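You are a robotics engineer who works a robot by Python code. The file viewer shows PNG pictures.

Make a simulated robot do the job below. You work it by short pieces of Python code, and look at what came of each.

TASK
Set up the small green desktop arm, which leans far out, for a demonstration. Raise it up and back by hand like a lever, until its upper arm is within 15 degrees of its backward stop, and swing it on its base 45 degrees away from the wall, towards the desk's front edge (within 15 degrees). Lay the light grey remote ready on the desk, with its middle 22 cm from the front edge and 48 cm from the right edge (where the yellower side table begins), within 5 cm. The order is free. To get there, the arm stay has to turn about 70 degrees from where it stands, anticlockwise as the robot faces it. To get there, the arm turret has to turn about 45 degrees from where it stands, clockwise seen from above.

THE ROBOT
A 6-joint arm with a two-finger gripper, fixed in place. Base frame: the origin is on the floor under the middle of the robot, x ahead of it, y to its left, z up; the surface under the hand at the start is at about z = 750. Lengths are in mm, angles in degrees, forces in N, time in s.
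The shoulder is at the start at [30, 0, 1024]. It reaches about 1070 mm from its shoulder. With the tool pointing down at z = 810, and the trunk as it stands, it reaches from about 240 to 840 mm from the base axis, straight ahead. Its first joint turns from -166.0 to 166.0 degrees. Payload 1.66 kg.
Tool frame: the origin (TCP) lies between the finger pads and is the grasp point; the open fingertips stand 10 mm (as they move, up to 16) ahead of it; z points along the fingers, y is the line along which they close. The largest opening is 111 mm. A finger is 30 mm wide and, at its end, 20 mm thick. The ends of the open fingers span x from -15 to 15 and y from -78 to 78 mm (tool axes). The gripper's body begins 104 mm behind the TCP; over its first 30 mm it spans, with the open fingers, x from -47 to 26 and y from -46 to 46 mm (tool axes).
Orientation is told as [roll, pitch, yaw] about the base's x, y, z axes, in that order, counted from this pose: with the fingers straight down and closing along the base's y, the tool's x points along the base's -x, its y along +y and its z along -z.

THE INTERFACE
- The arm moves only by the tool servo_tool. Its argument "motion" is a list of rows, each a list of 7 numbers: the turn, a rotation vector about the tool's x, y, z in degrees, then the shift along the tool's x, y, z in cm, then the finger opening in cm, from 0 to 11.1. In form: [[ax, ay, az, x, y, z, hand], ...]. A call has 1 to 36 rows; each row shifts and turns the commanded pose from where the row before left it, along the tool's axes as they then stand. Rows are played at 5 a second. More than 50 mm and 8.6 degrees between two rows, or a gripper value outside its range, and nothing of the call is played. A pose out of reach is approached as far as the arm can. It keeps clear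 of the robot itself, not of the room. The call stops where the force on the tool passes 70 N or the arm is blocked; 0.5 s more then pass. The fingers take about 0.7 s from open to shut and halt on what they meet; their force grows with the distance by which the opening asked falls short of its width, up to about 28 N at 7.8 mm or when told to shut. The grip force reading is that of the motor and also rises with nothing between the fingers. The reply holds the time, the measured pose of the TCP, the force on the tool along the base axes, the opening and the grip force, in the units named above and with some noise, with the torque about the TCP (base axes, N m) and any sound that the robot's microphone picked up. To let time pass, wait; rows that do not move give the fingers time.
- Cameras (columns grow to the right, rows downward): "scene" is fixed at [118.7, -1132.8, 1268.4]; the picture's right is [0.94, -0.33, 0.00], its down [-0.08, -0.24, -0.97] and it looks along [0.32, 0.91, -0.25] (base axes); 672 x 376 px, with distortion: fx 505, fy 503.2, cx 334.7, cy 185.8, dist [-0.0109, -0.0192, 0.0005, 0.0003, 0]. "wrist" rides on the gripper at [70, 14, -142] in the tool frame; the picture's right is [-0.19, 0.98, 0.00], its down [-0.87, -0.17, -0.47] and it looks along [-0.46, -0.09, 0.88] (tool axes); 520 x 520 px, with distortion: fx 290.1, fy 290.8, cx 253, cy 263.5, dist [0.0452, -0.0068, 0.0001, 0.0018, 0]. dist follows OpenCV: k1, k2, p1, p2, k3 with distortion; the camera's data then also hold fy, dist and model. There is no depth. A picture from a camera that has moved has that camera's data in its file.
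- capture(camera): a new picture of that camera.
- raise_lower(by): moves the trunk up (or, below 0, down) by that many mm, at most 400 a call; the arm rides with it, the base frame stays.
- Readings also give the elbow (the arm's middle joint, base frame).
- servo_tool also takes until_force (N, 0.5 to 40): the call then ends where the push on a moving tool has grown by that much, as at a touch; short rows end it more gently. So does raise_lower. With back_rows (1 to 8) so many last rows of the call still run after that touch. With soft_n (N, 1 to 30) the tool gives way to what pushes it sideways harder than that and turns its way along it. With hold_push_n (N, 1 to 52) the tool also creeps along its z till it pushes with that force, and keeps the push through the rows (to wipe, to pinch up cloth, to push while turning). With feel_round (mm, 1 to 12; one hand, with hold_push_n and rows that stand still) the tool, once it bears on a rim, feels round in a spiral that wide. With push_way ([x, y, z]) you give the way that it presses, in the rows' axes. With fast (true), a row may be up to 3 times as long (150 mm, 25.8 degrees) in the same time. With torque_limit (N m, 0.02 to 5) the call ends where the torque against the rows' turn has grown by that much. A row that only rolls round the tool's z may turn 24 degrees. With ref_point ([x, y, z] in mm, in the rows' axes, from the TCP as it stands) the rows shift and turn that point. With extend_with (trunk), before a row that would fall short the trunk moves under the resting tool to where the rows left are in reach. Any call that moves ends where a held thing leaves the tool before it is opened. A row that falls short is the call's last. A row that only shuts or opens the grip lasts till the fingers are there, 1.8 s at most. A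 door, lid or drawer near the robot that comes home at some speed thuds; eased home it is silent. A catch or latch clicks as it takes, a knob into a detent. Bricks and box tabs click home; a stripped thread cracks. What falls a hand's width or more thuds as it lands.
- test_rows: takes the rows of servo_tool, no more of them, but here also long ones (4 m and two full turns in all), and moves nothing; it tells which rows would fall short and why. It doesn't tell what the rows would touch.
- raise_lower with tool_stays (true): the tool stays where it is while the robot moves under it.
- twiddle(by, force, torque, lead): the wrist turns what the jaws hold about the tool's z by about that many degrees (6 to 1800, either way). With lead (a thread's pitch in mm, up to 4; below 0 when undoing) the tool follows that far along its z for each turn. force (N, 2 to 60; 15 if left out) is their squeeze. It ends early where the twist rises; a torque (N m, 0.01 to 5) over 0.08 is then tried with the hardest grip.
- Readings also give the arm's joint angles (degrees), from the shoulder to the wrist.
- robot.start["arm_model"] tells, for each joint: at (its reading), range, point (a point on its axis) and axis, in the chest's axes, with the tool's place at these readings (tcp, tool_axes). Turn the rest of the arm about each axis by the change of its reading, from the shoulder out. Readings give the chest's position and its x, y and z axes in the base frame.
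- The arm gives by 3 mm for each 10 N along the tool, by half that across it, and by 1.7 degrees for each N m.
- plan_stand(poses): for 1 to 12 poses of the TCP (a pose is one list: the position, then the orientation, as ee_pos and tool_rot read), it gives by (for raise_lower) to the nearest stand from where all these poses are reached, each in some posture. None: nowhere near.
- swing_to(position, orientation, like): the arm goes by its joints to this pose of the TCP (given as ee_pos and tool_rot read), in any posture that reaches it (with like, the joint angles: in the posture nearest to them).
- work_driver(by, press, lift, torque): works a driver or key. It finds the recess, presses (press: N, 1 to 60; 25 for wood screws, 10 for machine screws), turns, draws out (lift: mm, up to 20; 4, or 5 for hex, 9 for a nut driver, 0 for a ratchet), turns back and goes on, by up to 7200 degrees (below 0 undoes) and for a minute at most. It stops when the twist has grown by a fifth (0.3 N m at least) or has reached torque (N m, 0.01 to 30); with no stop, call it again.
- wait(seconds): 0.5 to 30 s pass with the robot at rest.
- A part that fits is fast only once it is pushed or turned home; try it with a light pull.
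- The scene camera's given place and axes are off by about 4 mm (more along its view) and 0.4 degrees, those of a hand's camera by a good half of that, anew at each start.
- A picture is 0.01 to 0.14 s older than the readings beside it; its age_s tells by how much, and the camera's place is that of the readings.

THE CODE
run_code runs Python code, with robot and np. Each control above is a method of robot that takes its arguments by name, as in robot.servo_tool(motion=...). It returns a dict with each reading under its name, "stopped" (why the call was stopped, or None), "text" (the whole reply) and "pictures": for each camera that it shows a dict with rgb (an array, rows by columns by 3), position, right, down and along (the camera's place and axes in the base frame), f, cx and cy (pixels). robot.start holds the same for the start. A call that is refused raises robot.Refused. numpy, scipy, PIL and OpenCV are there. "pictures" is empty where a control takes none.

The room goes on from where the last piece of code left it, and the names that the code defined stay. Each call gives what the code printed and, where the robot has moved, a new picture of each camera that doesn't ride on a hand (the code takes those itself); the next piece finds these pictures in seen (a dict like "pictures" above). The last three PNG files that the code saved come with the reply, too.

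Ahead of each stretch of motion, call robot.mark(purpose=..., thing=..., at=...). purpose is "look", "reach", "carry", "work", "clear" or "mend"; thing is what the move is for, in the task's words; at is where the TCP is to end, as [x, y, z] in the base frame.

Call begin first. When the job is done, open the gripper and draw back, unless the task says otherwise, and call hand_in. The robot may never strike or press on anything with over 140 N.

Request:
begin()

```text
The code runs in /workdir/runs/start0.
t: 0.0
ee_pos: [431.8, -181.1, 1174.2]
tool_rot: [-0.1, -0.1, 0.0]
wrist_force: [0.3, 0.8, 0.8]
moment: [-0.01, 0.01, -0.01]
grip_width: 110.7
grasp_force: 0.1
joint angles: [24.3, -0.6, 0.0, 85.6, 0.0, 90.0, -24.2]
elbow: [28.7, 0.8, 1400.5]
trunk travel left (down, up): [-22.0, 568.0]
chest position: [0.9, 0.1, 1024.6]
chest axes: [[1.0, -0.0002, 0.0], [0.0002, 1.0, 0.0], [0.0, 0.0, 1.0]]
at 0 s; pictures: scene
```

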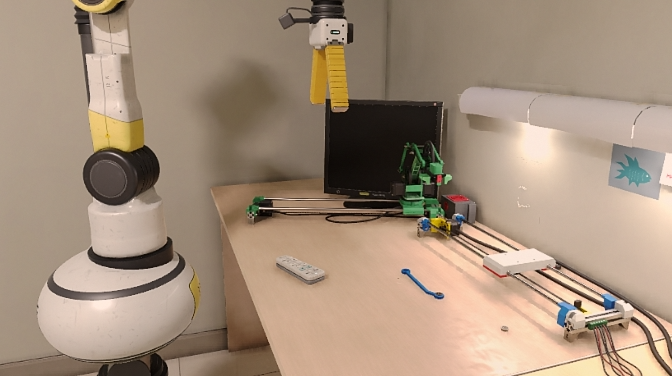

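```python
from PIL import Image
import cv2, json
print(robot.start.keys())
print(robot.start['arm_model'])
s=robot.capture(camera='scene'); w=robot.capture(camera='wrist')
print(s['text']); print(w['text'])
S0=s['pictures']['scene']; W0=w['pictures']['wrist']
for p in (S0,W0): print({k:v for k,v in p.items() if k!='rgb'})
Image.fromarray(S0['rgb']).resize((1344*1,752),Image.LANCZOS).save('s0.png')
Image.fromarray(W0['rgb']).resize((1040,1040),Image.LANCZOS).save('w0.png')
Image.fromarray(S0['rgb'][125:250,370:500]).resize((1040,1000),Image.BICUBIC).save('s0c.png')
```

```text
dict_keys(['stopped', 'text', 't', 'ee_pos', 'tool_rot', 'wrist_force', 'moment', 'grip_width', 'grasp_force', 'joint angles', 'elbow', 'trunk travel left (down, up)', 'chest position', 'chest axes', 'pictures', 'arm_model'])
{'at': [24.25, -0.57, 0.0, 85.64, 0.0, 90.0, -24.24], 'range': [[-164.0, 164.0], [-52.0, 84.0], [0.0, 0.0], [28.0, 167.0], [-164.0, 164.0], [-115.0, 115.0], [-172.0, 172.0]], 'point': [[30.0, 0.0, -167.5], [30.0, 0.0, 0.0], [29.0, 0.5, 112.3], [26.6, 1.5, 374.4], [340.8, -140.0, 400.7], [432.0, -181.1, 400.7], [432.0, -181.1, 335.7]], 'axis': [[0.0, 0.0, -1.0], [0.0, 0.0, 0.0], [0.0, 0.0, 0.0], [0.0, 0.0, 0.0], [0.9117, -0.4108, 0.0], [0.4108, 0.9117, -0.0001], [0.0, -0.0001, -1.0]], 'slides': [False, False, False, False, False, False, False], 'tcp': [432.0, -181.1, 150.8], 'tool_axes': [[-1.0, 0.0002, 0.0], [0.0001, 1.0, -0.0001], [0.0, -0.0001, -1.0]]}
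taken
taken
{'position': array([  118.7, -1132.8,  1268.4]), 'right': array([ 0.945 , -0.3272,  0.    ]), 'down': array([-0.0826, -0.2385, -0.9676]), 'along': array([ 0.3166,  0.9144, -0.2523]), 'f': 505.0, 'cx': 334.7, 'cy': 185.8, 'fy': 503.2, 'dist': array([-0.0109, -0.0192,  0.0005,  0.0003,  0.    ]), 'model': 'radial', 'age_s': 0.043}
{'position': array([ 362.5, -167.9, 1315.9]), 'right': array([ 0.1903,  0.9817, -0.0022]), 'down': array([ 0.8661, -0.167 ,  0.471 ]), 'along': array([ 0.462 , -0.0915, -0.8821]), 'f': 290.1, 'cx': 253.0, 'cy': 263.5, 'fy': 290.8, 'dist': array([ 0.0452, -0.0068,  0.0001,  0.0018,  0.    ]), 'model': 'radial', 'age_s': 0.022}
at 0 s; pictures: s0.png, w0.png, s0c.png
```

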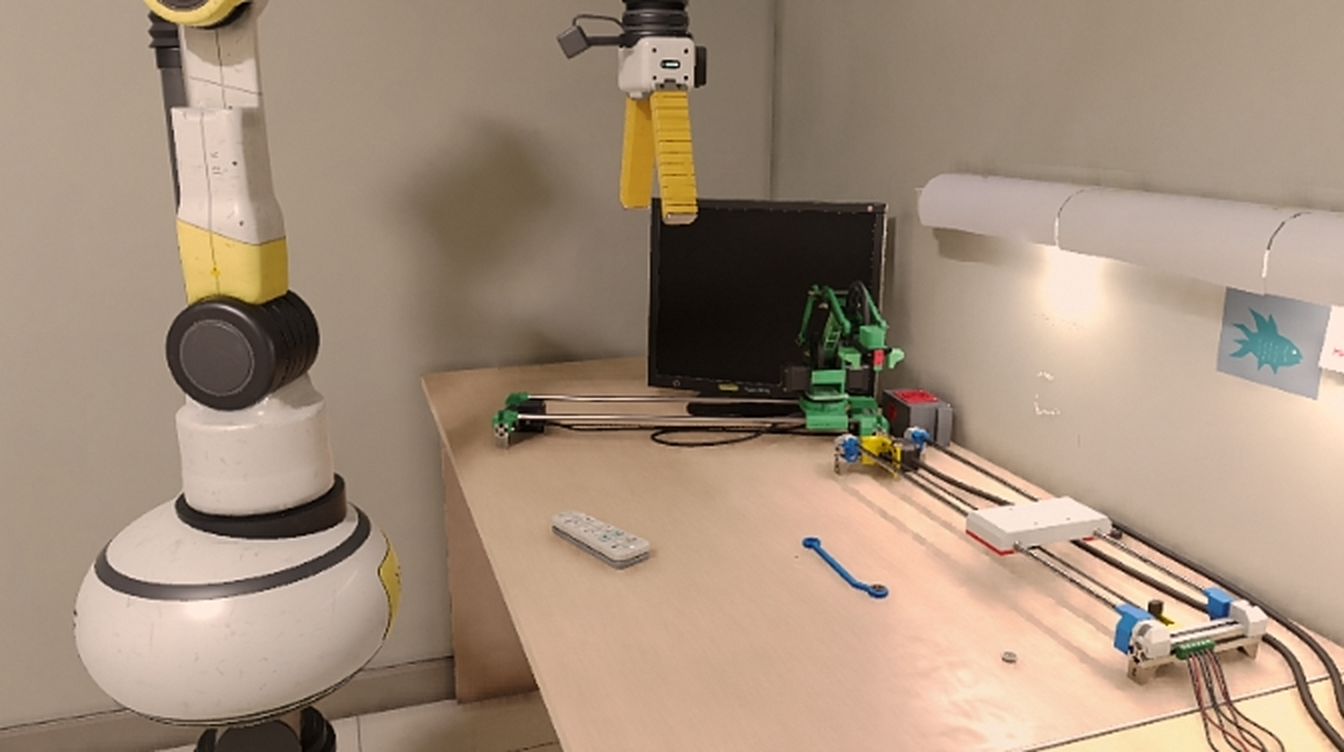

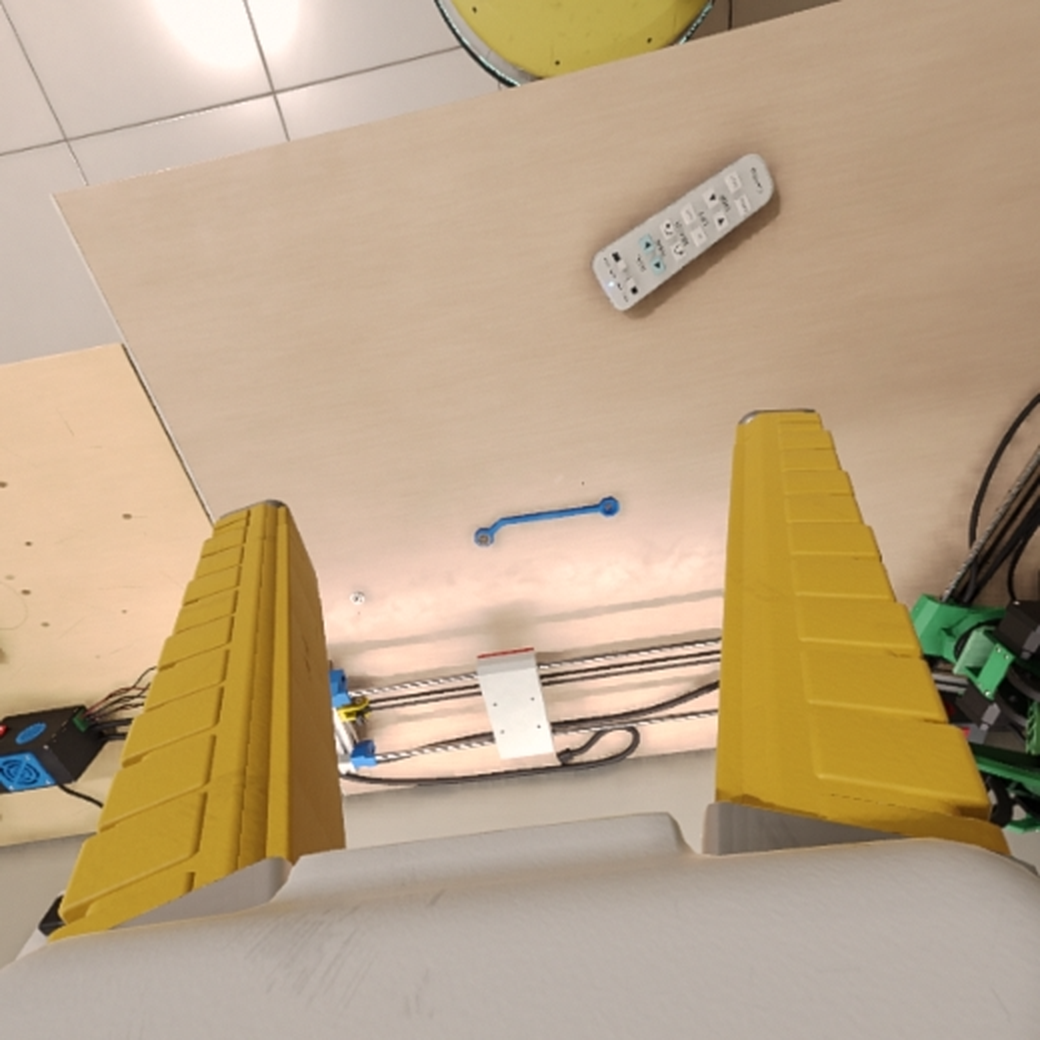

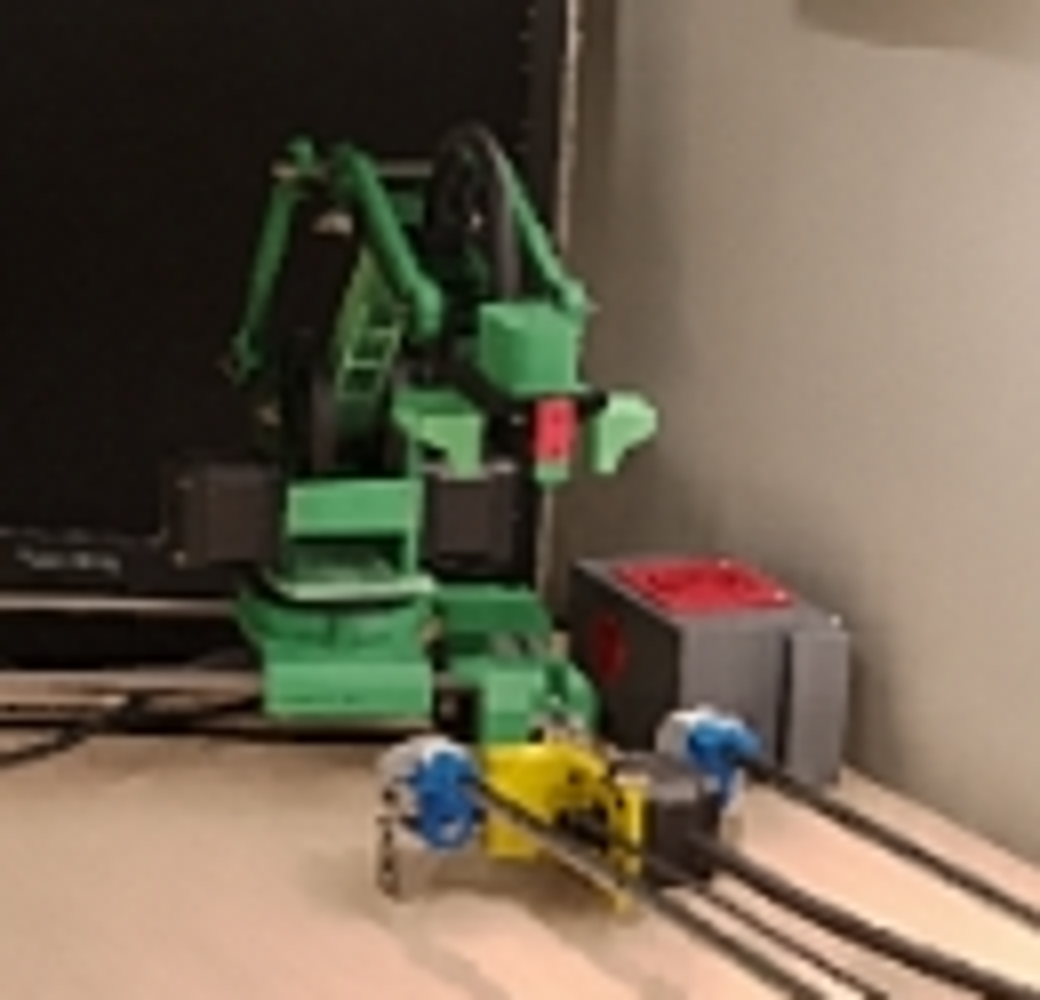

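```python
from scipy.spatial.transform import Rotation as Rot
def ray(P,u,v):
    K=np.array([[P['f'],0,P['cx']],[0,P['fy'],P['cy']],[0,0,1.]])
    x,y=cv2.undistortPoints(np.array([[[u,v]]],float),K,np.array(P['dist'],float))[0,0]
    d=x*np.array(P['right'])+y*np.array(P['down'])+np.array(P['along'])
    return np.array(P['position'],float),d/np.linalg.norm(d)
def onz(P,u,v,z=750):
    o,d=ray(P,u,v); return o+d*(z-o[2])/d[2]
def proj(P,X):
    X=np.atleast_2d(np.array(X,float))-P['position']
    c=np.stack([X@P['right'],X@P['down'],X@P['along']],1)
    K=np.array([[P['f'],0,P['cx']],[0,P['fy'],P['cy']],[0,0,1.]])
    return cv2.projectPoints(c,np.zeros(3),np.zeros(3),K,np.array(P['dist'],float))[0][:,0]
def tri(obs):
    A=np.zeros((3,3));b=np.zeros(3)
    for P,u,v in obs:
        o,d=ray(P,u,v);M=np.eye(3)-np.outer(d,d);A+=M;b+=M@o
    X=np.linalg.solve(A,b)
    return X,[np.round(proj(P,X)[0]-[u,v],1) for P,u,v in obs]
def crop(P,x0,y0,x1,y1,s,name,grid=None):
    im=Image.fromarray(P['rgb'][y0:y1,x0:x1]).resize(((x1-x0)*s,(y1-y0)*s),Image.BICUBIC)
    a=np.array(im)
    if grid:
        for x in range((x0//grid+1)*grid,x1,grid):
            X=int((x-x0+.5)*s); cv2.line(a,(X,0),(X,10),(255,255,0),1); cv2.putText(a,str(x),(X-12,22),0,.4,(255,255,0),1)
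        for y in range((y0//grid+1)*grid,y1,grid):
            Y=int((y-y0+.5)*s); cv2.line(a,(0,Y),(10,Y),(255,255,0),1); cv2.putText(a,str(y),(12,Y+4),0,.4,(255,255,0),1)
    Image.fromarray(a).save(name)
np.set_printoptions(precision=1,suppress=True)
h=lambda x:(x+.5)/2-.5
print('blue link', tri([(S0,h(811),h(543)),(W0,h(609),h(506))]), tri([(S0,h(877),h(590)),(W0,h(484),h(537))]))
print('bearing', tri([(S0,h(1009),h(656)),(W0,h(358),h(598))]))
for n,(u,v) in dict(corner=(52,194),f1=(500,89),f2=(838,1),r1=(124,345),r2=(210,520),back=(345,795),back2=(715,750)).items(): print(n,onz(W0,h(u),h(v)))
for n,(u,v) in dict(farfront=(422,376),front=(563,750),r1=(1060,742),r2=(1340,676),back=(955,443),back2=(1330,640)).items(): print('S',n,onz(S0,h(u),h(v)))
for n,(u,v) in dict(a=(590,260),b=(622,314),c=(779,195),d=(757,150)).items(): print('remote',n,onz(W0,h(u),h(v),770))
for n,(u,v) in dict(a=(551,518),b=(574,510),c=(652,543),d=(622,560)).items(): print('remoteS',n,onz(S0,h(u),h(v),770))
for n,(u,v) in dict(railfoot=(503,447),yl=(838,473),boxbottom=(948,446),monL=(650,400)).items(): print('S',n,onz(S0,h(u),h(v)))
crop(S0,265,245,340,295,14,'a.png',10)
crop(W0,280,60,400,170,8,'b.png',10)
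crop(W0,430,270,520,440,6,'c.png',10)
```

```text
blue link (array([ 652.5, -113.5,  755.3]), [array([-0.4,  0.1]), array([-0. ,  0.5])]) (array([ 662.9, -252.7,  757.1]), [array([-0.3,  0.1]), array([-0. ,  0.3])])
bearing (array([ 714.6, -414.2,  755.6]), [array([-0., -0.]), array([-0.,  0.])])
corner [ 281.2 -537.2  750. ]
f1 [ 280.1 -158.7  750. ]
f2 [280.8  90.5 750. ]
r1 [ 402.2 -540.9  750. ]
r2 [ 588.6 -542.3  750. ]
back [1043.8 -539.5  750. ]
back2 [1050.   -12.8  750. ]
S farfront [289.  879.6 750. ]
S front [ 274.6 -409.8  750. ]
S r1 [ 673.9 -537.6  750. ]
S r2 [ 994.8 -543.6  750. ]
S back [1053.2  169.6  750. ]
S back2 [1047.9 -490.7  750. ]
remote a [ 409.7 -106.2  770. ]
remote b [457.9 -83.6 770. ]
remote c [393.6  47.1 770. ]
remote d [359.5  29.3 770. ]
remoteS a [364.1  33.  770. ]
remoteS b [397.8  49.2 770. ]
remoteS c [460.6 -80.4 770. ]
remoteS d [ 413.8 -113.7  770. ]
S railfoot [365.2 386.9 750. ]
S yl [809.7 107.9 750. ]
S boxbottom [1034.   160.5  750. ]
S monL [667.9 565.2 750. ]
at 0 s; pictures: a.png, b.png, c.png
```

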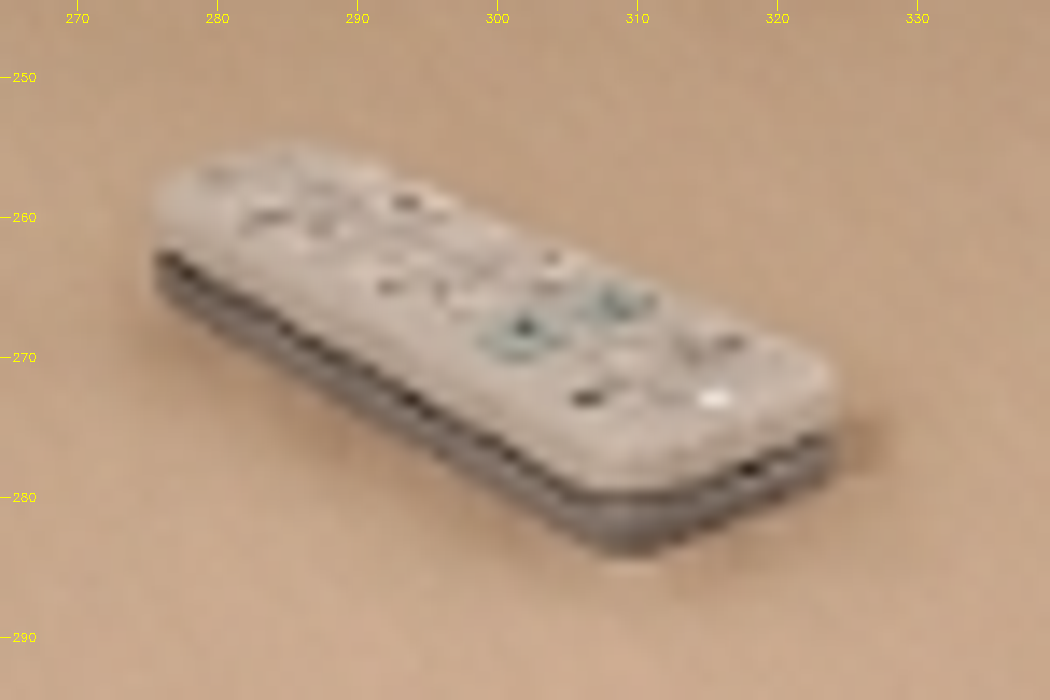

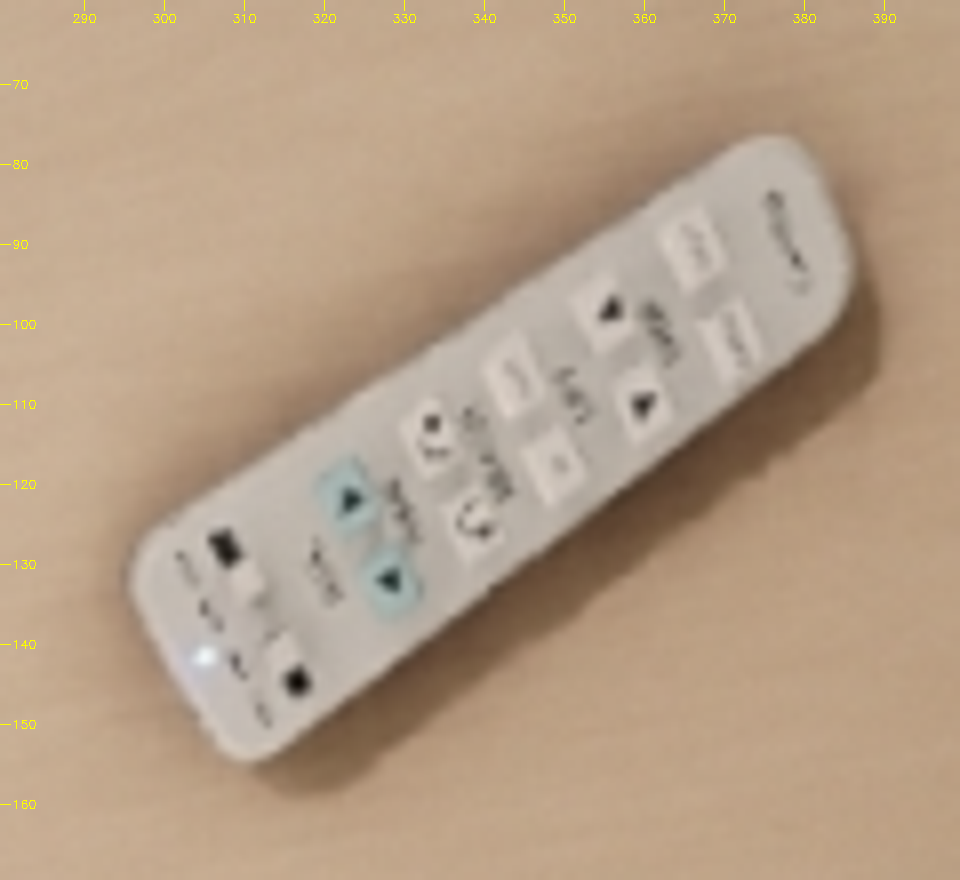

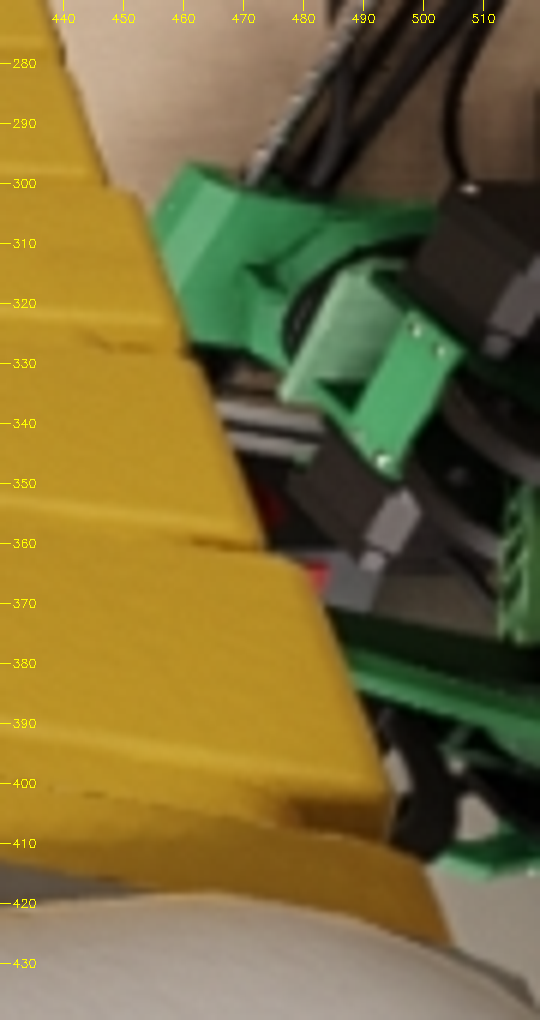

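```python
print(tri([(S0,315.4,272.9),(W0,305,141.5)]))
print(tri([(S0,306.4,272.9),(W0,307.5,128)]))
print(tri([(S0,316.7,269),(W0,316.6,144.7)]))
print(tri([(S0,302,267.9),(W0,323.3,122)]))
print(tri([(S0,293.5,259),(W0,360,110)]))
f8=lambda x,y:(280+(x+.5)/8-.5,60+(y+.5)/8-.5)
E={n:onz(W0,*f8(*p),772) for n,p in dict(l1=(170,518),l2=(730,150),r1=(285,750),r2=(825,335),e1=(170,675),e2=(830,195)).items()}
print(E)
a=(E['l2']-E['l1']);b=(E['r2']-E['r1']);print(np.degrees(np.arctan2(a[1],a[0])),np.degrees(np.arctan2(b[1],b[0])))
print((E['e1']+E['e2'])/2,np.linalg.norm(E['e1']-E['e2']),np.linalg.norm(E['l1']-E['r1']),np.linalg.norm(E['l2']-E['r2']),(E['l1']+E['l2']+E['r1']+E['r2'])/4)
R0=np.diag([-1.,1,-1])
def RM(rpy): return Rot.from_euler('xyz',rpy,degrees=True).as_matrix()@R0
def RPY(R): return Rot.from_matrix(R@R0.T).as_euler('xyz',degrees=True)
def rows_from(p,R,poses):
    rows=[]
    for q,Q,g in poses:
        rv=Rot.from_matrix(R.T@Q).as_rotvec(degrees=True); t=R.T@(np.array(q)-p)/10
        rows.append([*map(float,rv),*map(float,t),float(g)/10]); p=np.array(q,float);R=Q
    return rows
def slerp(Ra,Rb,s): return Ra@Rot.from_rotvec(Rot.from_matrix(Ra.T@Rb).as_rotvec()*s).as_matrix()
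last=robot.start
def cur(): return np.array(last['ee_pos'],float),RM(last['tool_rot'])
p,R=cur()
print(robot.test_rows(motion=rows_from(p,R,[([406,-29,860],RM([0,0,113]),80),([406,-29,766],RM([0,0,113]),80)])))
# green arm rough
print(tri([(S0,370+415/8,125+483/8),(W0,495,349)]),tri([(S0,370+290/8,125+487/8),(W0,506,327)]), tri([(S0,370+268/8,125+668/8),(W0,468,299)]))
```

```text
(array([431.1, -91.8, 775. ]), [array([-0.2, -0. ]), array([-0. ,  0.3])])
(array([411.2, -85.7, 775.3]), [array([-0.2, -0. ]), array([-0. ,  0.2])])
(array([440. , -73. , 775.6]), [array([-0.2, -0. ]), array([-0. ,  0.3])])
(array([407.5, -59.8, 777.6]), [array([-0.3, -0. ]), array([-0. ,  0.4])])
(array([402.1,  -0.9, 777.6]), [array([-0.3, -0.1]), array([-0.1,  0.4])])
{'l1': array([403.4, -95.5, 772. ]), 'l2': array([361.8,  17.5, 772. ]), 'r1': array([453.4, -75.8, 772. ]), 'r2': array([397.2,  36.4, 772. ]), 'e1': array([433.4, -98.8, 772. ]), 'e2': array([373.3,  36.6, 772. ])}
110.17119650688814 116.61673795980278
[403.4 -31.1 772. ] 148.0614009400149 53.81318680760562 40.101216845788294 [403.9 -29.3 772. ]
{'stopped': None, 'text': 'every row is in reach', 'every row is in reach': '', 'pictures': {}}
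(array([874. , 219. , 871.9]), [array([-0.2,  0.1]), array([0. , 0.3])]) (array([823.9, 230.8, 870.3]), [array([-0.8,  0.5]), array([0.1, 1.5])]) (array([799.7, 199.9, 807.4]), [array([-1.2,  0.7]), array([-0.1,  2.1])])
at 0 s; pictures: scene
```

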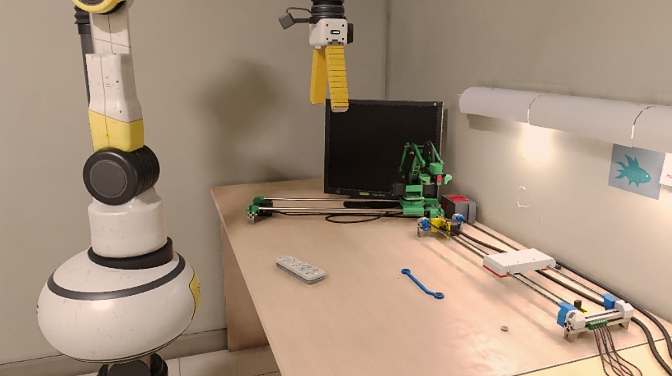

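```python
def prof(n,ramp=2):
    w=np.ones(n)
    for i in range(min(ramp,n//2)):
        w[i]=w[-1-i]=(i+1)/(ramp+1)
    return np.cumsum(w)/w.sum()
def line(p,R,g,q,Q,gq,step=38,astep=7.5,ramp=2):
    p=np.array(p,float);q=np.array(q,float)
    d=np.linalg.norm(q-p);a=np.degrees(Rot.from_matrix(R.T@Q).magnitude())
    n=1
    while True:
        s=prof(n,ramp);m=np.diff(np.r_[0,s]).max()
        if m*d<=step and m*a<=astep:break
        n+=1
    return [(p+(q-p)*k,slerp(R,Q,k),g+(gq-g)*k) for k in s]
def go(poses,**kw):
    global last
    p,R=cur()
    last=robot.servo_tool(motion=rows_from(p,R,poses),**kw)
    print(last['text']); return last
def wrist(name=None):
    P=robot.capture(camera='wrist')['pictures']['wrist']
    if name: Image.fromarray(P['rgb']).resize((1040,1040),Image.LANCZOS).save(name)
    return P
Rr=RM([0,0,113.4])
robot.mark(purpose='reach',thing='light grey remote',at=[404,-32,770])
p,R=cur()
go(line(p,R,111,[404,-32,850],Rr,80))
W1=wrist('w1.png')
```

```text
t: 4.1
ee_pos: [402.7, -32.5, 850.6]
tool_rot: [0.1, 0.2, 113.4]
wrist_force: [-0.3, 0.0, 0.4]
moment: [-0.03, 0.0, 0.04]
grip_width: 80.6
grasp_force: 1.2
joint angles: [4.6, 13.0, 0.0, 146.7, -0.3, 90.0, -118.0]
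elbow: [115.7, -6.8, 1388.8]
joints allow a turn about the tool's z of: [290.0, -50.0]
trunk travel left (down, up): [-22.0, 568.0]
chest position: [0.8, 0.0, 1024.6]
chest axes: [[1.0, 0.0, 0.0001], [0.0, 1.0, 0.0001], [-0.0001, -0.0001, 1.0]]
at 4 s; pictures: scene, w1.png
```

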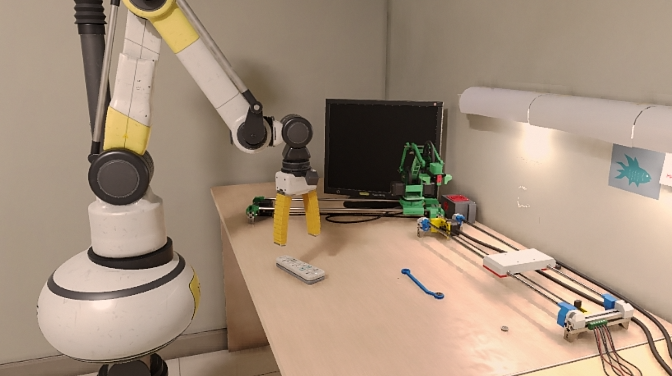

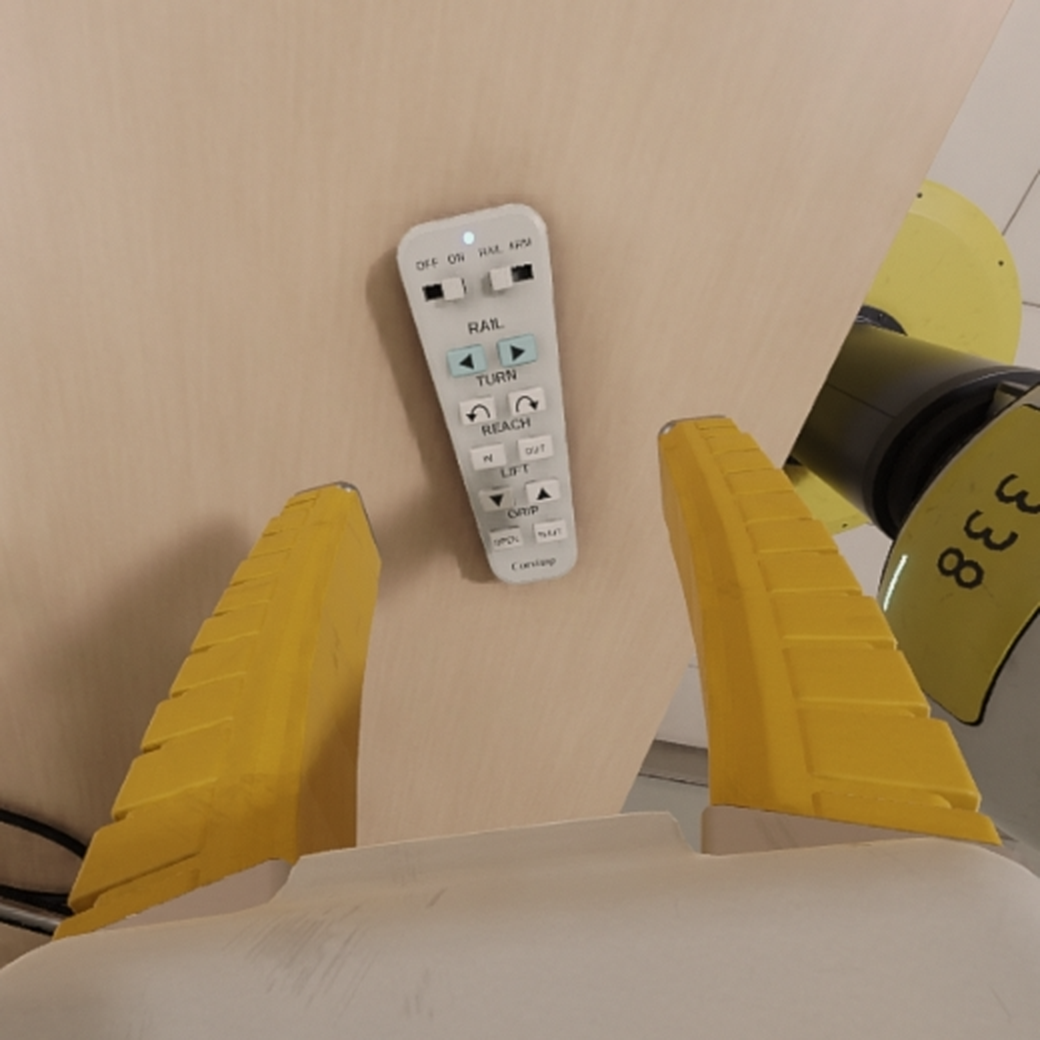

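```python
print(tri([(S0,315.4,272.9),(W0,305,141.5),(W1,h(468),h(238))]))
print(tri([(S0,306.4,272.9),(W0,307.5,128),(W1,h(522),h(272))]))
print(tri([(S0,293.5,259),(W0,360,110),(W1,h(497),h(499))]))
E={n:onz(W1,h(p[0]),h(p[1]),772) for n,p in dict(l1=(399,262),l2=(490,560),r1=(548,235),r2=(577,555),e1=(465,212),e2=(537,581)).items()}
print(E)
a=(E['l2']-E['l1']);b=(E['r2']-E['r1']);print(np.degrees(np.arctan2(a[1],a[0])),np.degrees(np.arctan2(b[1],b[0])))
print((E['e1']+E['e2'])/2,(E['l1']+E['l2']+E['r1']+E['r2'])/4)
print(onz(W1,h(1010),h(5)),onz(W1,h(623),h(808)))
```

```text
(array([430.6, -92. , 775.2]), [array([-0.4, -0.1]), array([-0.1,  0.1]), array([-1.1, -0.1])])
(array([410.8, -86. , 775.6]), [array([-0.3, -0.1]), array([-0.2,  0. ]), array([-1., -0.])])
(array([401.6,  -1.9, 778.1]), [array([-0.4, -0.1]), array([-0.6,  0.2]), array([-1.1,  0.7])])
{'l1': array([451.8, -79.7, 772. ]), 'l2': array([397.2,  29.7, 772. ]), 'r1': array([404.1, -98.6, 772. ]), 'r2': array([360.5,  19. , 772. ]), 'e1': array([432.4, -99.2, 772. ]), 'e2': array([374.4,  35.9, 772. ])}
116.49508269842048 110.32574191559665
[403.4 -31.6 772. ] [403.4 -32.4 772. ]
[ 279.5 -187.1  750. ] [278.  200.2 750. ]
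at 4 s; pictures: none, as the robot has not moved
```

```python
p,R=cur()
G=np.array([404.3,-34,770])
go(line(p,R,80,G,Rr,80,step=28)+[(G,Rr,0)])
W2=wrist('w2.png')
```

```text
t: 6.6
ee_pos: [405.0, -32.6, 772.1]
tool_rot: [0.0, -0.5, 113.3]
wrist_force: [0.4, 1.2, 3.1]
moment: [0.01, 0.02, 0.0]
grip_width: 43.8
grasp_force: 29.5
joint angles: [5.2, 28.6, 0.0, 163.5, 0.4, 90.2, -118.5]
elbow: [210.0, -14.8, 1353.7]
joints allow a turn about the tool's z of: [290.0, -50.0]
trunk travel left (down, up): [-22.0, 568.0]
chest position: [0.8, 0.1, 1024.6]
chest axes: [[1.0, 0.0, 0.0001], [0.0, 1.0, 0.0], [-0.0001, 0.0, 1.0]]
at 7 s; pictures: scene, w2.png
```

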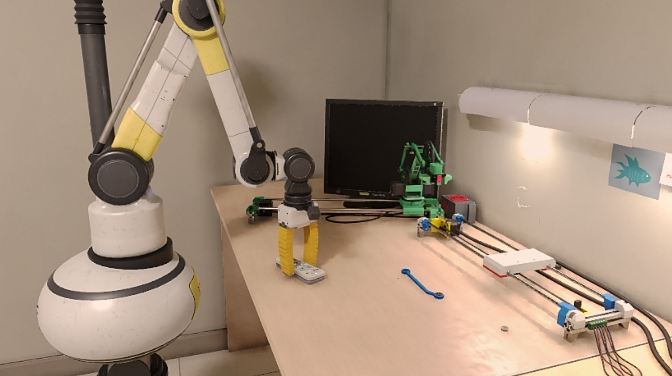

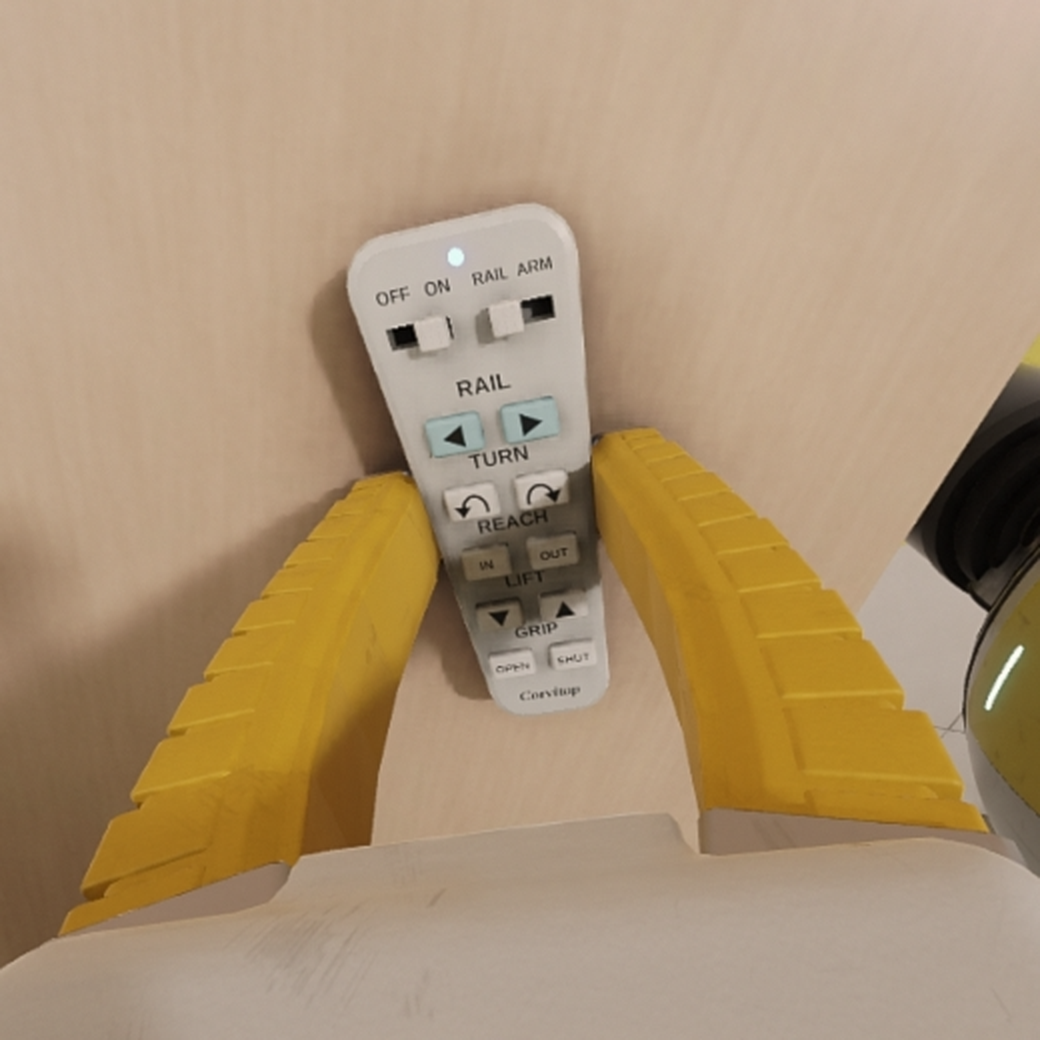

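```python
from scipy.interpolate import CubicSpline
def bez(P,s):
    P=[np.array(x,float) for x in P]
    while len(P)>1: P=[a+(b-a)*s for a,b in zip(P[:-1],P[1:])]
    return P[0]
p,R=cur()
T=np.array([502,-61,772.])
robot.mark(purpose='carry',thing='light grey remote',at=list(T))
C=[p,p+[0,0,55],T+[0,0,60],T+[0,0,8]]
go([(bez(C,s),Rr,0) for s in prof(10,1)])
W3=wrist('w3.png')
```

```text
t: 9.1
ee_pos: [502.9, -61.7, 778.5]
tool_rot: [-0.1, 0.1, 113.7]
wrist_force: [0.1, 0.5, -1.2]
moment: [0.0, 0.01, 0.01]
grip_width: 43.7
grasp_force: 28.3
joint angles: [7.3, 34.4, 0.0, 151.8, -0.2, 89.8, -121.0]
elbow: [239.6, -25.7, 1334.7]
joints allow a turn about the tool's z of: [290.0, -50.0]
trunk travel left (down, up): [-22.0, 568.0]
chest position: [0.9, 0.1, 1024.6]
chest axes: [[1.0, 0.0, 0.0001], [0.0, 1.0, 0.0], [-0.0001, 0.0, 1.0]]
at 9 s; pictures: scene, w3.png
```

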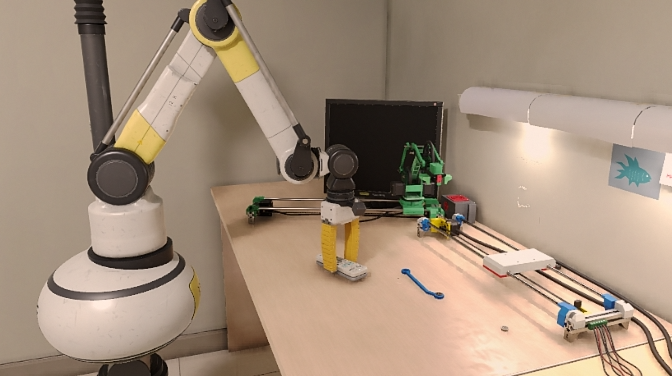

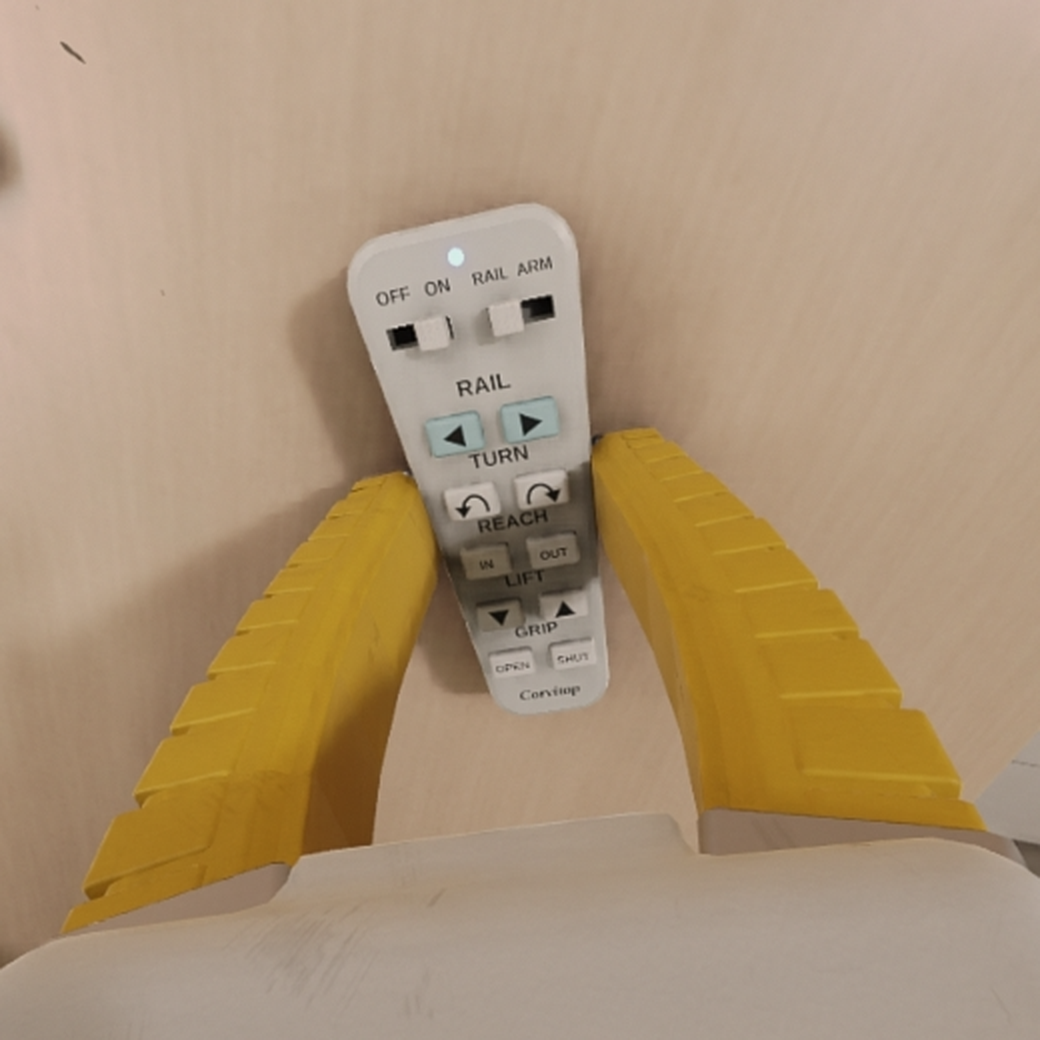

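```python
p,R=cur()
go([(p+[0,0,-d],R,0) for d in (2.5,5,7,9)],until_force=3)
ims=[robot.capture(camera='scene')['pictures']['scene'] for i in range(12)]
SA=dict(ims[0]); SA['rgb']=np.mean([i['rgb'].astype(float) for i in ims],0)
SB=dict(SA); SB['rgb']=(255*(SA['rgb']/255)**0.6).astype(np.uint8)
crop(SB,385,132,465,222,12,'a.png',10)
for n,(u,v) in dict(lampTopFar=(467,88),lampBotFar=(462,112),lampTopNear=(670,106),lampBotNear=(670,152)).items():
    o,d=ray(S0,u,v); print(n,[o+d*(x-o[0])/d[0] for x in (980,1010,1045)])
for n,(u,v) in dict(head=(436,168),elbow=(418,146),tip=(439,184)).items():
    o,d=ray(S0,u,v); print(n,[o+d*(y-o[1])/d[1] for y in (-100,-50,0,50,100,150,200)])
```

```text
t: 10.6
ee_pos: [502.2, -61.2, 771.7]
tool_rot: [-0.1, 0.0, 113.7]
wrist_force: [0.5, -0.9, -0.4]
moment: [0.08, -0.01, -0.01]
grip_width: 43.7
grasp_force: 28.6
joint angles: [7.3, 35.5, 0.0, 152.8, -0.1, 89.9, -121.1]
elbow: [245.6, -27.4, 1327.9]
joints allow a turn about the tool's z of: [290.0, -50.0]
trunk travel left (down, up): [-22.0, 568.0]
chest position: [0.9, 0.1, 1024.6]
chest axes: [[1.0, 0.0, 0.0], [0.0, 1.0, 0.0], [0.0, 0.0, 1.0]]
stopped in row 4: the force on the tool changed by as much as was asked; the commanded pose now lies on the row's line, as far along as the tool got
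lampTopFar [array([ 980. ,  165.3, 1173.6]), array([1010. ,  210.5, 1170.3]), array([1045. ,  263.3, 1166.4])]
lampBotFar [array([ 980. ,  183.6, 1101.1]), array([1010. ,  229.5, 1095.2]), array([1045. ,  283. , 1088.4])]
lampTopNear [array([ 980. , -476.9, 1181.5]), array([1010. , -454. , 1178.4]), array([1045. , -427.4, 1174.9])]
lampBotNear [array([ 980. , -491. , 1100.2]), array([1010. , -468.7, 1094.3]), array([1045. , -442.6, 1087.5])]
head [array([ 732.2, -100. , 1005.7]), array([761.9, -50. , 993. ]), array([791.6,   0. , 980.3]), array([821.3,  50. , 967.5]), array([851. , 100. , 954.8]), array([880.7, 150. , 942.1]), array([910.4, 200. , 929.4])]
elbow [array([ 681.4, -100. , 1062. ]), array([ 708.6,  -50. , 1052. ]), array([ 735.9,    0. , 1042. ]), array([ 763.1,   50. , 1032. ]), array([ 790.4,  100. , 1022. ]), array([ 817.6,  150. , 1012. ]), array([ 844.9,  200. , 1002. ])]
tip [array([ 742.7, -100. ,  965.2]), array([772.9, -50. , 950.6]), array([803.1,   0. , 935.9]), array([833.3,  50. , 921.2]), array([863.5, 100. , 906.5]), array([893.7, 150. , 891.9]), array([923.9, 200. , 877.2])]
at 11 s; pictures: scene, a.png
```

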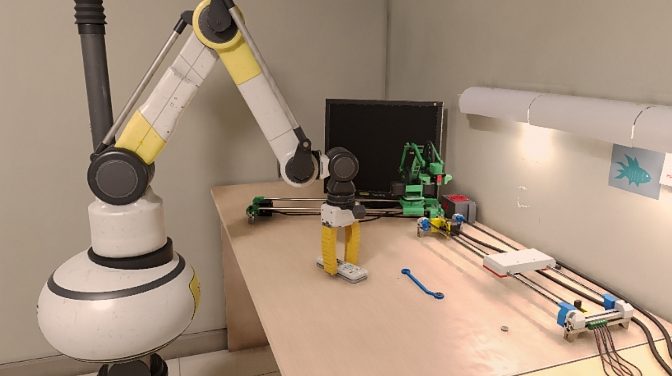

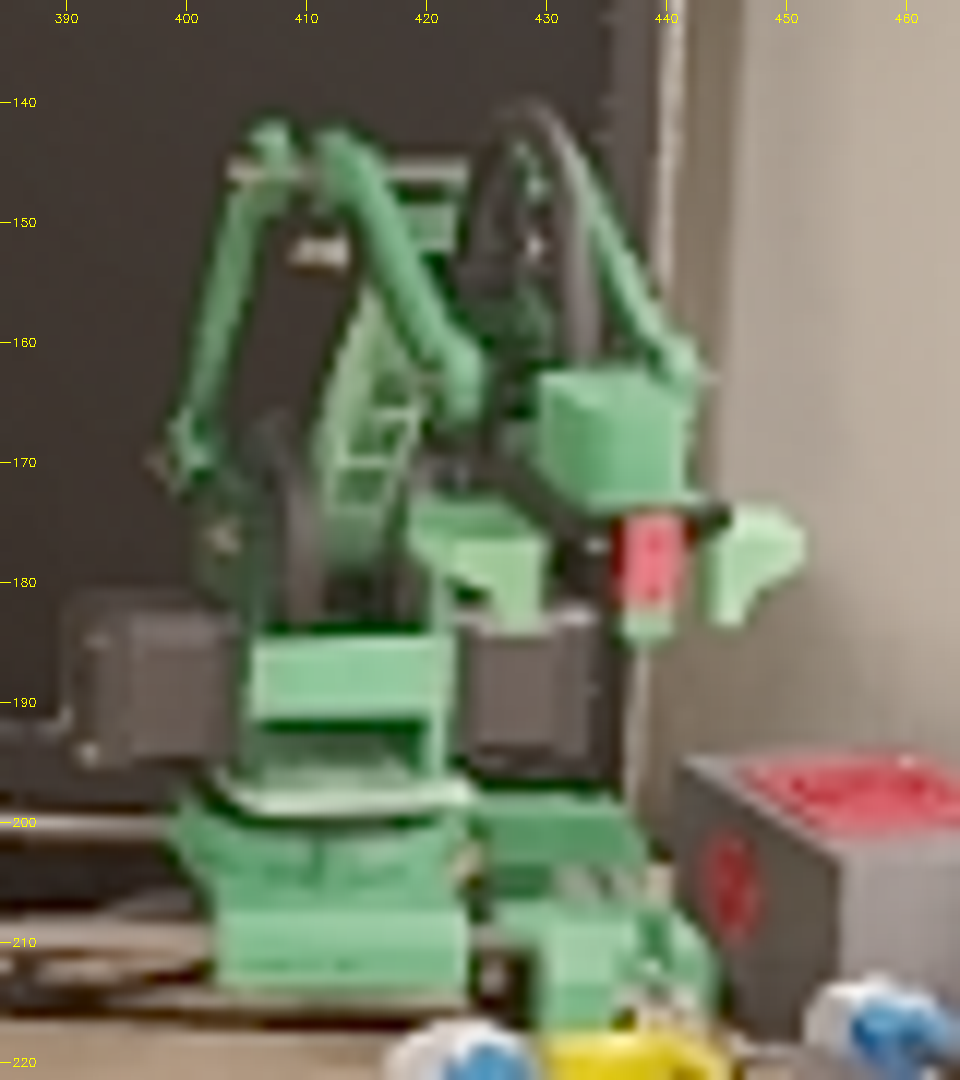

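```python
def camat(p,R):
    P=dict(W0); P['position']=np.array(p)+R@np.array([70,14,-142.])
    Rs=RM(robot.start['tool_rot'])
    for k in ('right','down','along'): P[k]=R@(Rs.T@W0[k])
    return P
pts=np.array([[858,265,800],[858,265,910],[820,150,1012],[780,-20,985],[768,-60,955]])
out=[]
for pos,rpy in [([600,-40,1080],[0,0,85]),([660,-20,1130],[0,0,78]),([720,-20,1140],[0,0,75]),([780,-20,1100],[0,0,75])]:
    P=camat(pos,RM(rpy)); uv=proj(P,pts); im=W0['rgb'].copy()
    cv2.polylines(im,[uv.astype(np.int32)],False,(255,0,0),3); out.append(im); print(uv)
Image.fromarray(np.vstack([np.hstack(out[:2]),np.hstack(out[2:])])).save('a.png')
print(robot.plan_stand(poses=[[780,-20,1100,0,0,75],[780,-20,985,0,0,75],[608,120,985,0,0,30],[745,200,1020,0,0,30],[745,200,1100,0,0,30]]))
p,R=cur()
print(robot.test_rows(motion=rows_from(p,R,[(q,RM([0,0,75]),80) for q in ([660,-20,1130],[720,-20,1140],[750,-20,1120],[780,-20,1080],[780,-20,985])])))
```

```text
[[170.  358.2]
 [152.5 409.9]
 [111.6 423.1]
 [ 73.9 276.9]
 [ 78.9 223.3]]
[[219.1 331.2]
 [212.5 373.8]
 [188.3 371.1]
 [148.7 234.9]
 [146.6 188.4]]
[[253.4 319.3]
 [253.4 359.7]
 [240.5 351.7]
 [202.  213.3]
 [196.8 167.4]]
[[281.4 321.8]
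 [287.5 367. ]
 [288.3 361.1]
 [252.8 199.1]
 [245.5 145.3]]
{'stopped': None, 'text': 'by: 200.0', 'by': 200.0, 'pictures': {}}
{'stopped': None, 'text': 'every row is in reach', 'every row is in reach': '', 'pictures': {}}
at 11 s; pictures: scene, a.png
```

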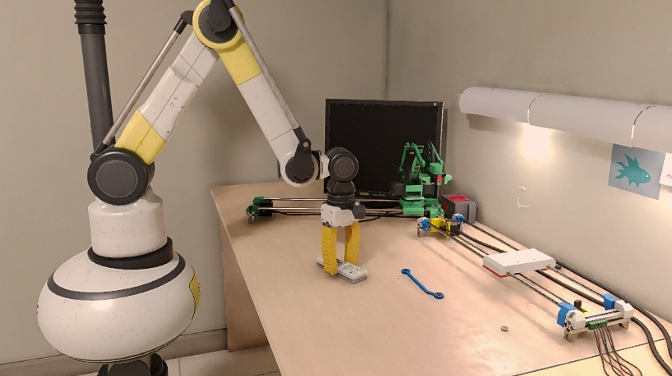

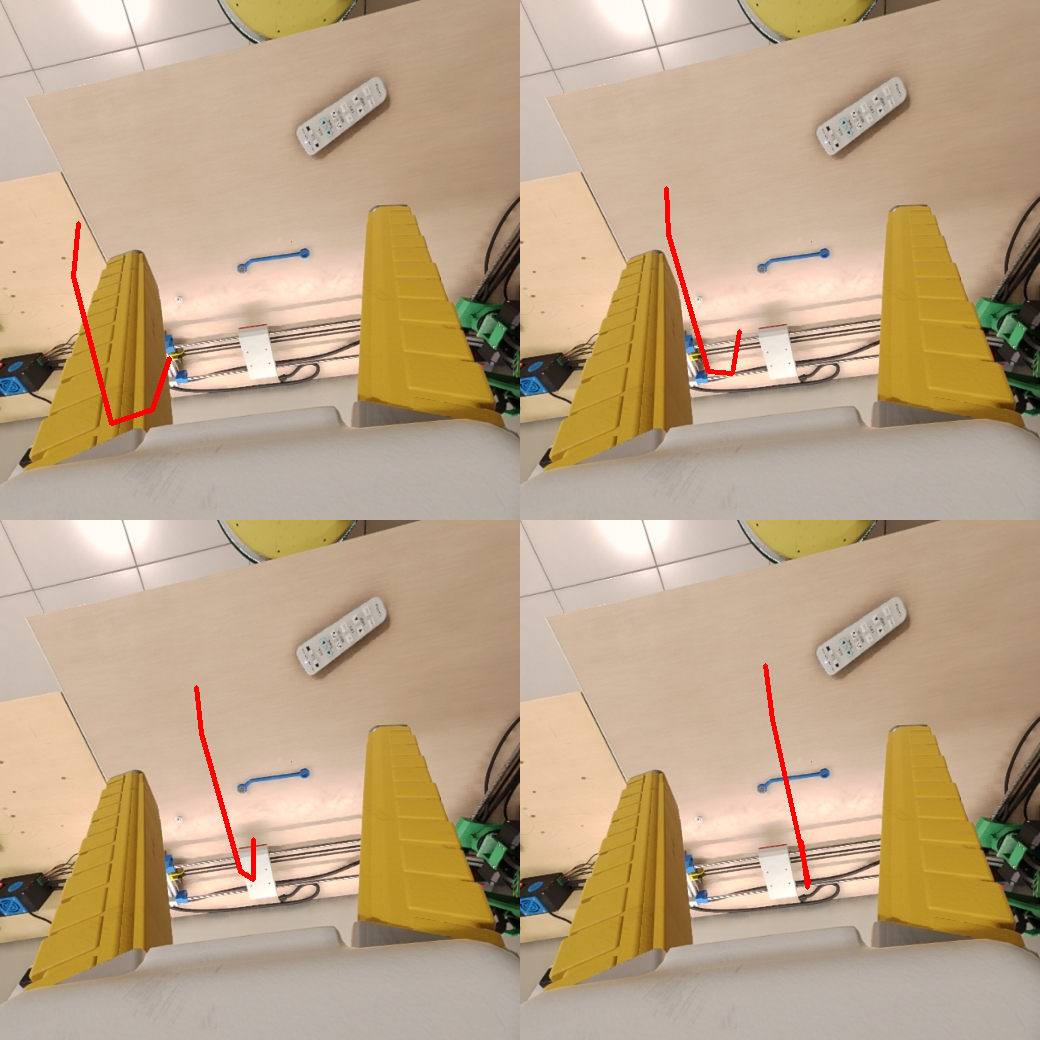

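```python
p,R=cur()
robot.mark(purpose='clear',thing='light grey remote',at=list(p+[0,0,200]))
go([(p,R,111)])
last=robot.raise_lower(by=200); print(last['text'])
W4=wrist('w4.png')
out=[]
for pos,yaw,tilt in [([610,20,1050],80,28),([620,20,1070],75,20),([640,30,1080],75,20),([620,40,1050],75,30)]:
    P=camat(pos,Rot.from_euler('y',-tilt,degrees=True).as_matrix()@RM([0,0,yaw])); uv=proj(P,pts); im=W0['rgb'].copy()
    cv2.polylines(im,[uv.astype(np.int32)],False,(255,0,0),3); out.append(im)
Image.fromarray(np.vstack([np.hstack(out[:2]),np.hstack(out[2:])])).save('a.png')
```

```text
t: 11.8
ee_pos: [502.2, -61.2, 771.8]
tool_rot: [-0.1, 0.0, 113.7]
wrist_force: [-0.5, 1.3, -0.3]
mean force: [0.1, 0.2, -0.08]
moment: [0.02, 0.02, 0.01]
grip_width: 110.4
grasp_force: 0.0
joint angles: [7.3, 35.5, 0.0, 152.7, -0.1, 89.9, -121.1]
elbow: [245.6, -27.4, 1327.9]
joints allow a turn about the tool's z of: [290.0, -50.0]
trunk travel left (down, up): [-22.0, 568.0]
chest position: [0.9, 0.1, 1024.6]
chest axes: [[1.0, 0.0, 0.0], [0.0, 1.0, 0.0], [0.0, 0.0, 1.0]]
t: 14.8
ee_pos: [501.9, -61.5, 970.5]
tool_rot: [-0.1, 0.0, 113.7]
wrist_force: [-0.4, 0.1, 0.0]
moment: [-0.01, -0.01, -0.01]
grip_width: 110.4
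grasp_force: 0.1
joint angles: [7.3, 35.5, 0.0, 152.7, -0.1, 89.9, -121.1]
elbow: [244.7, -29.2, 1526.3]
trunk travel left (down, up): [-222.0, 368.0]
chest position: [0.3, -0.0, 1223.7]
chest axes: [[1.0, 0.0, 0.0001], [0.0, 1.0, 0.0], [-0.0001, 0.0, 1.0]]
at 15 s; pictures: scene, w4.png, a.png
```

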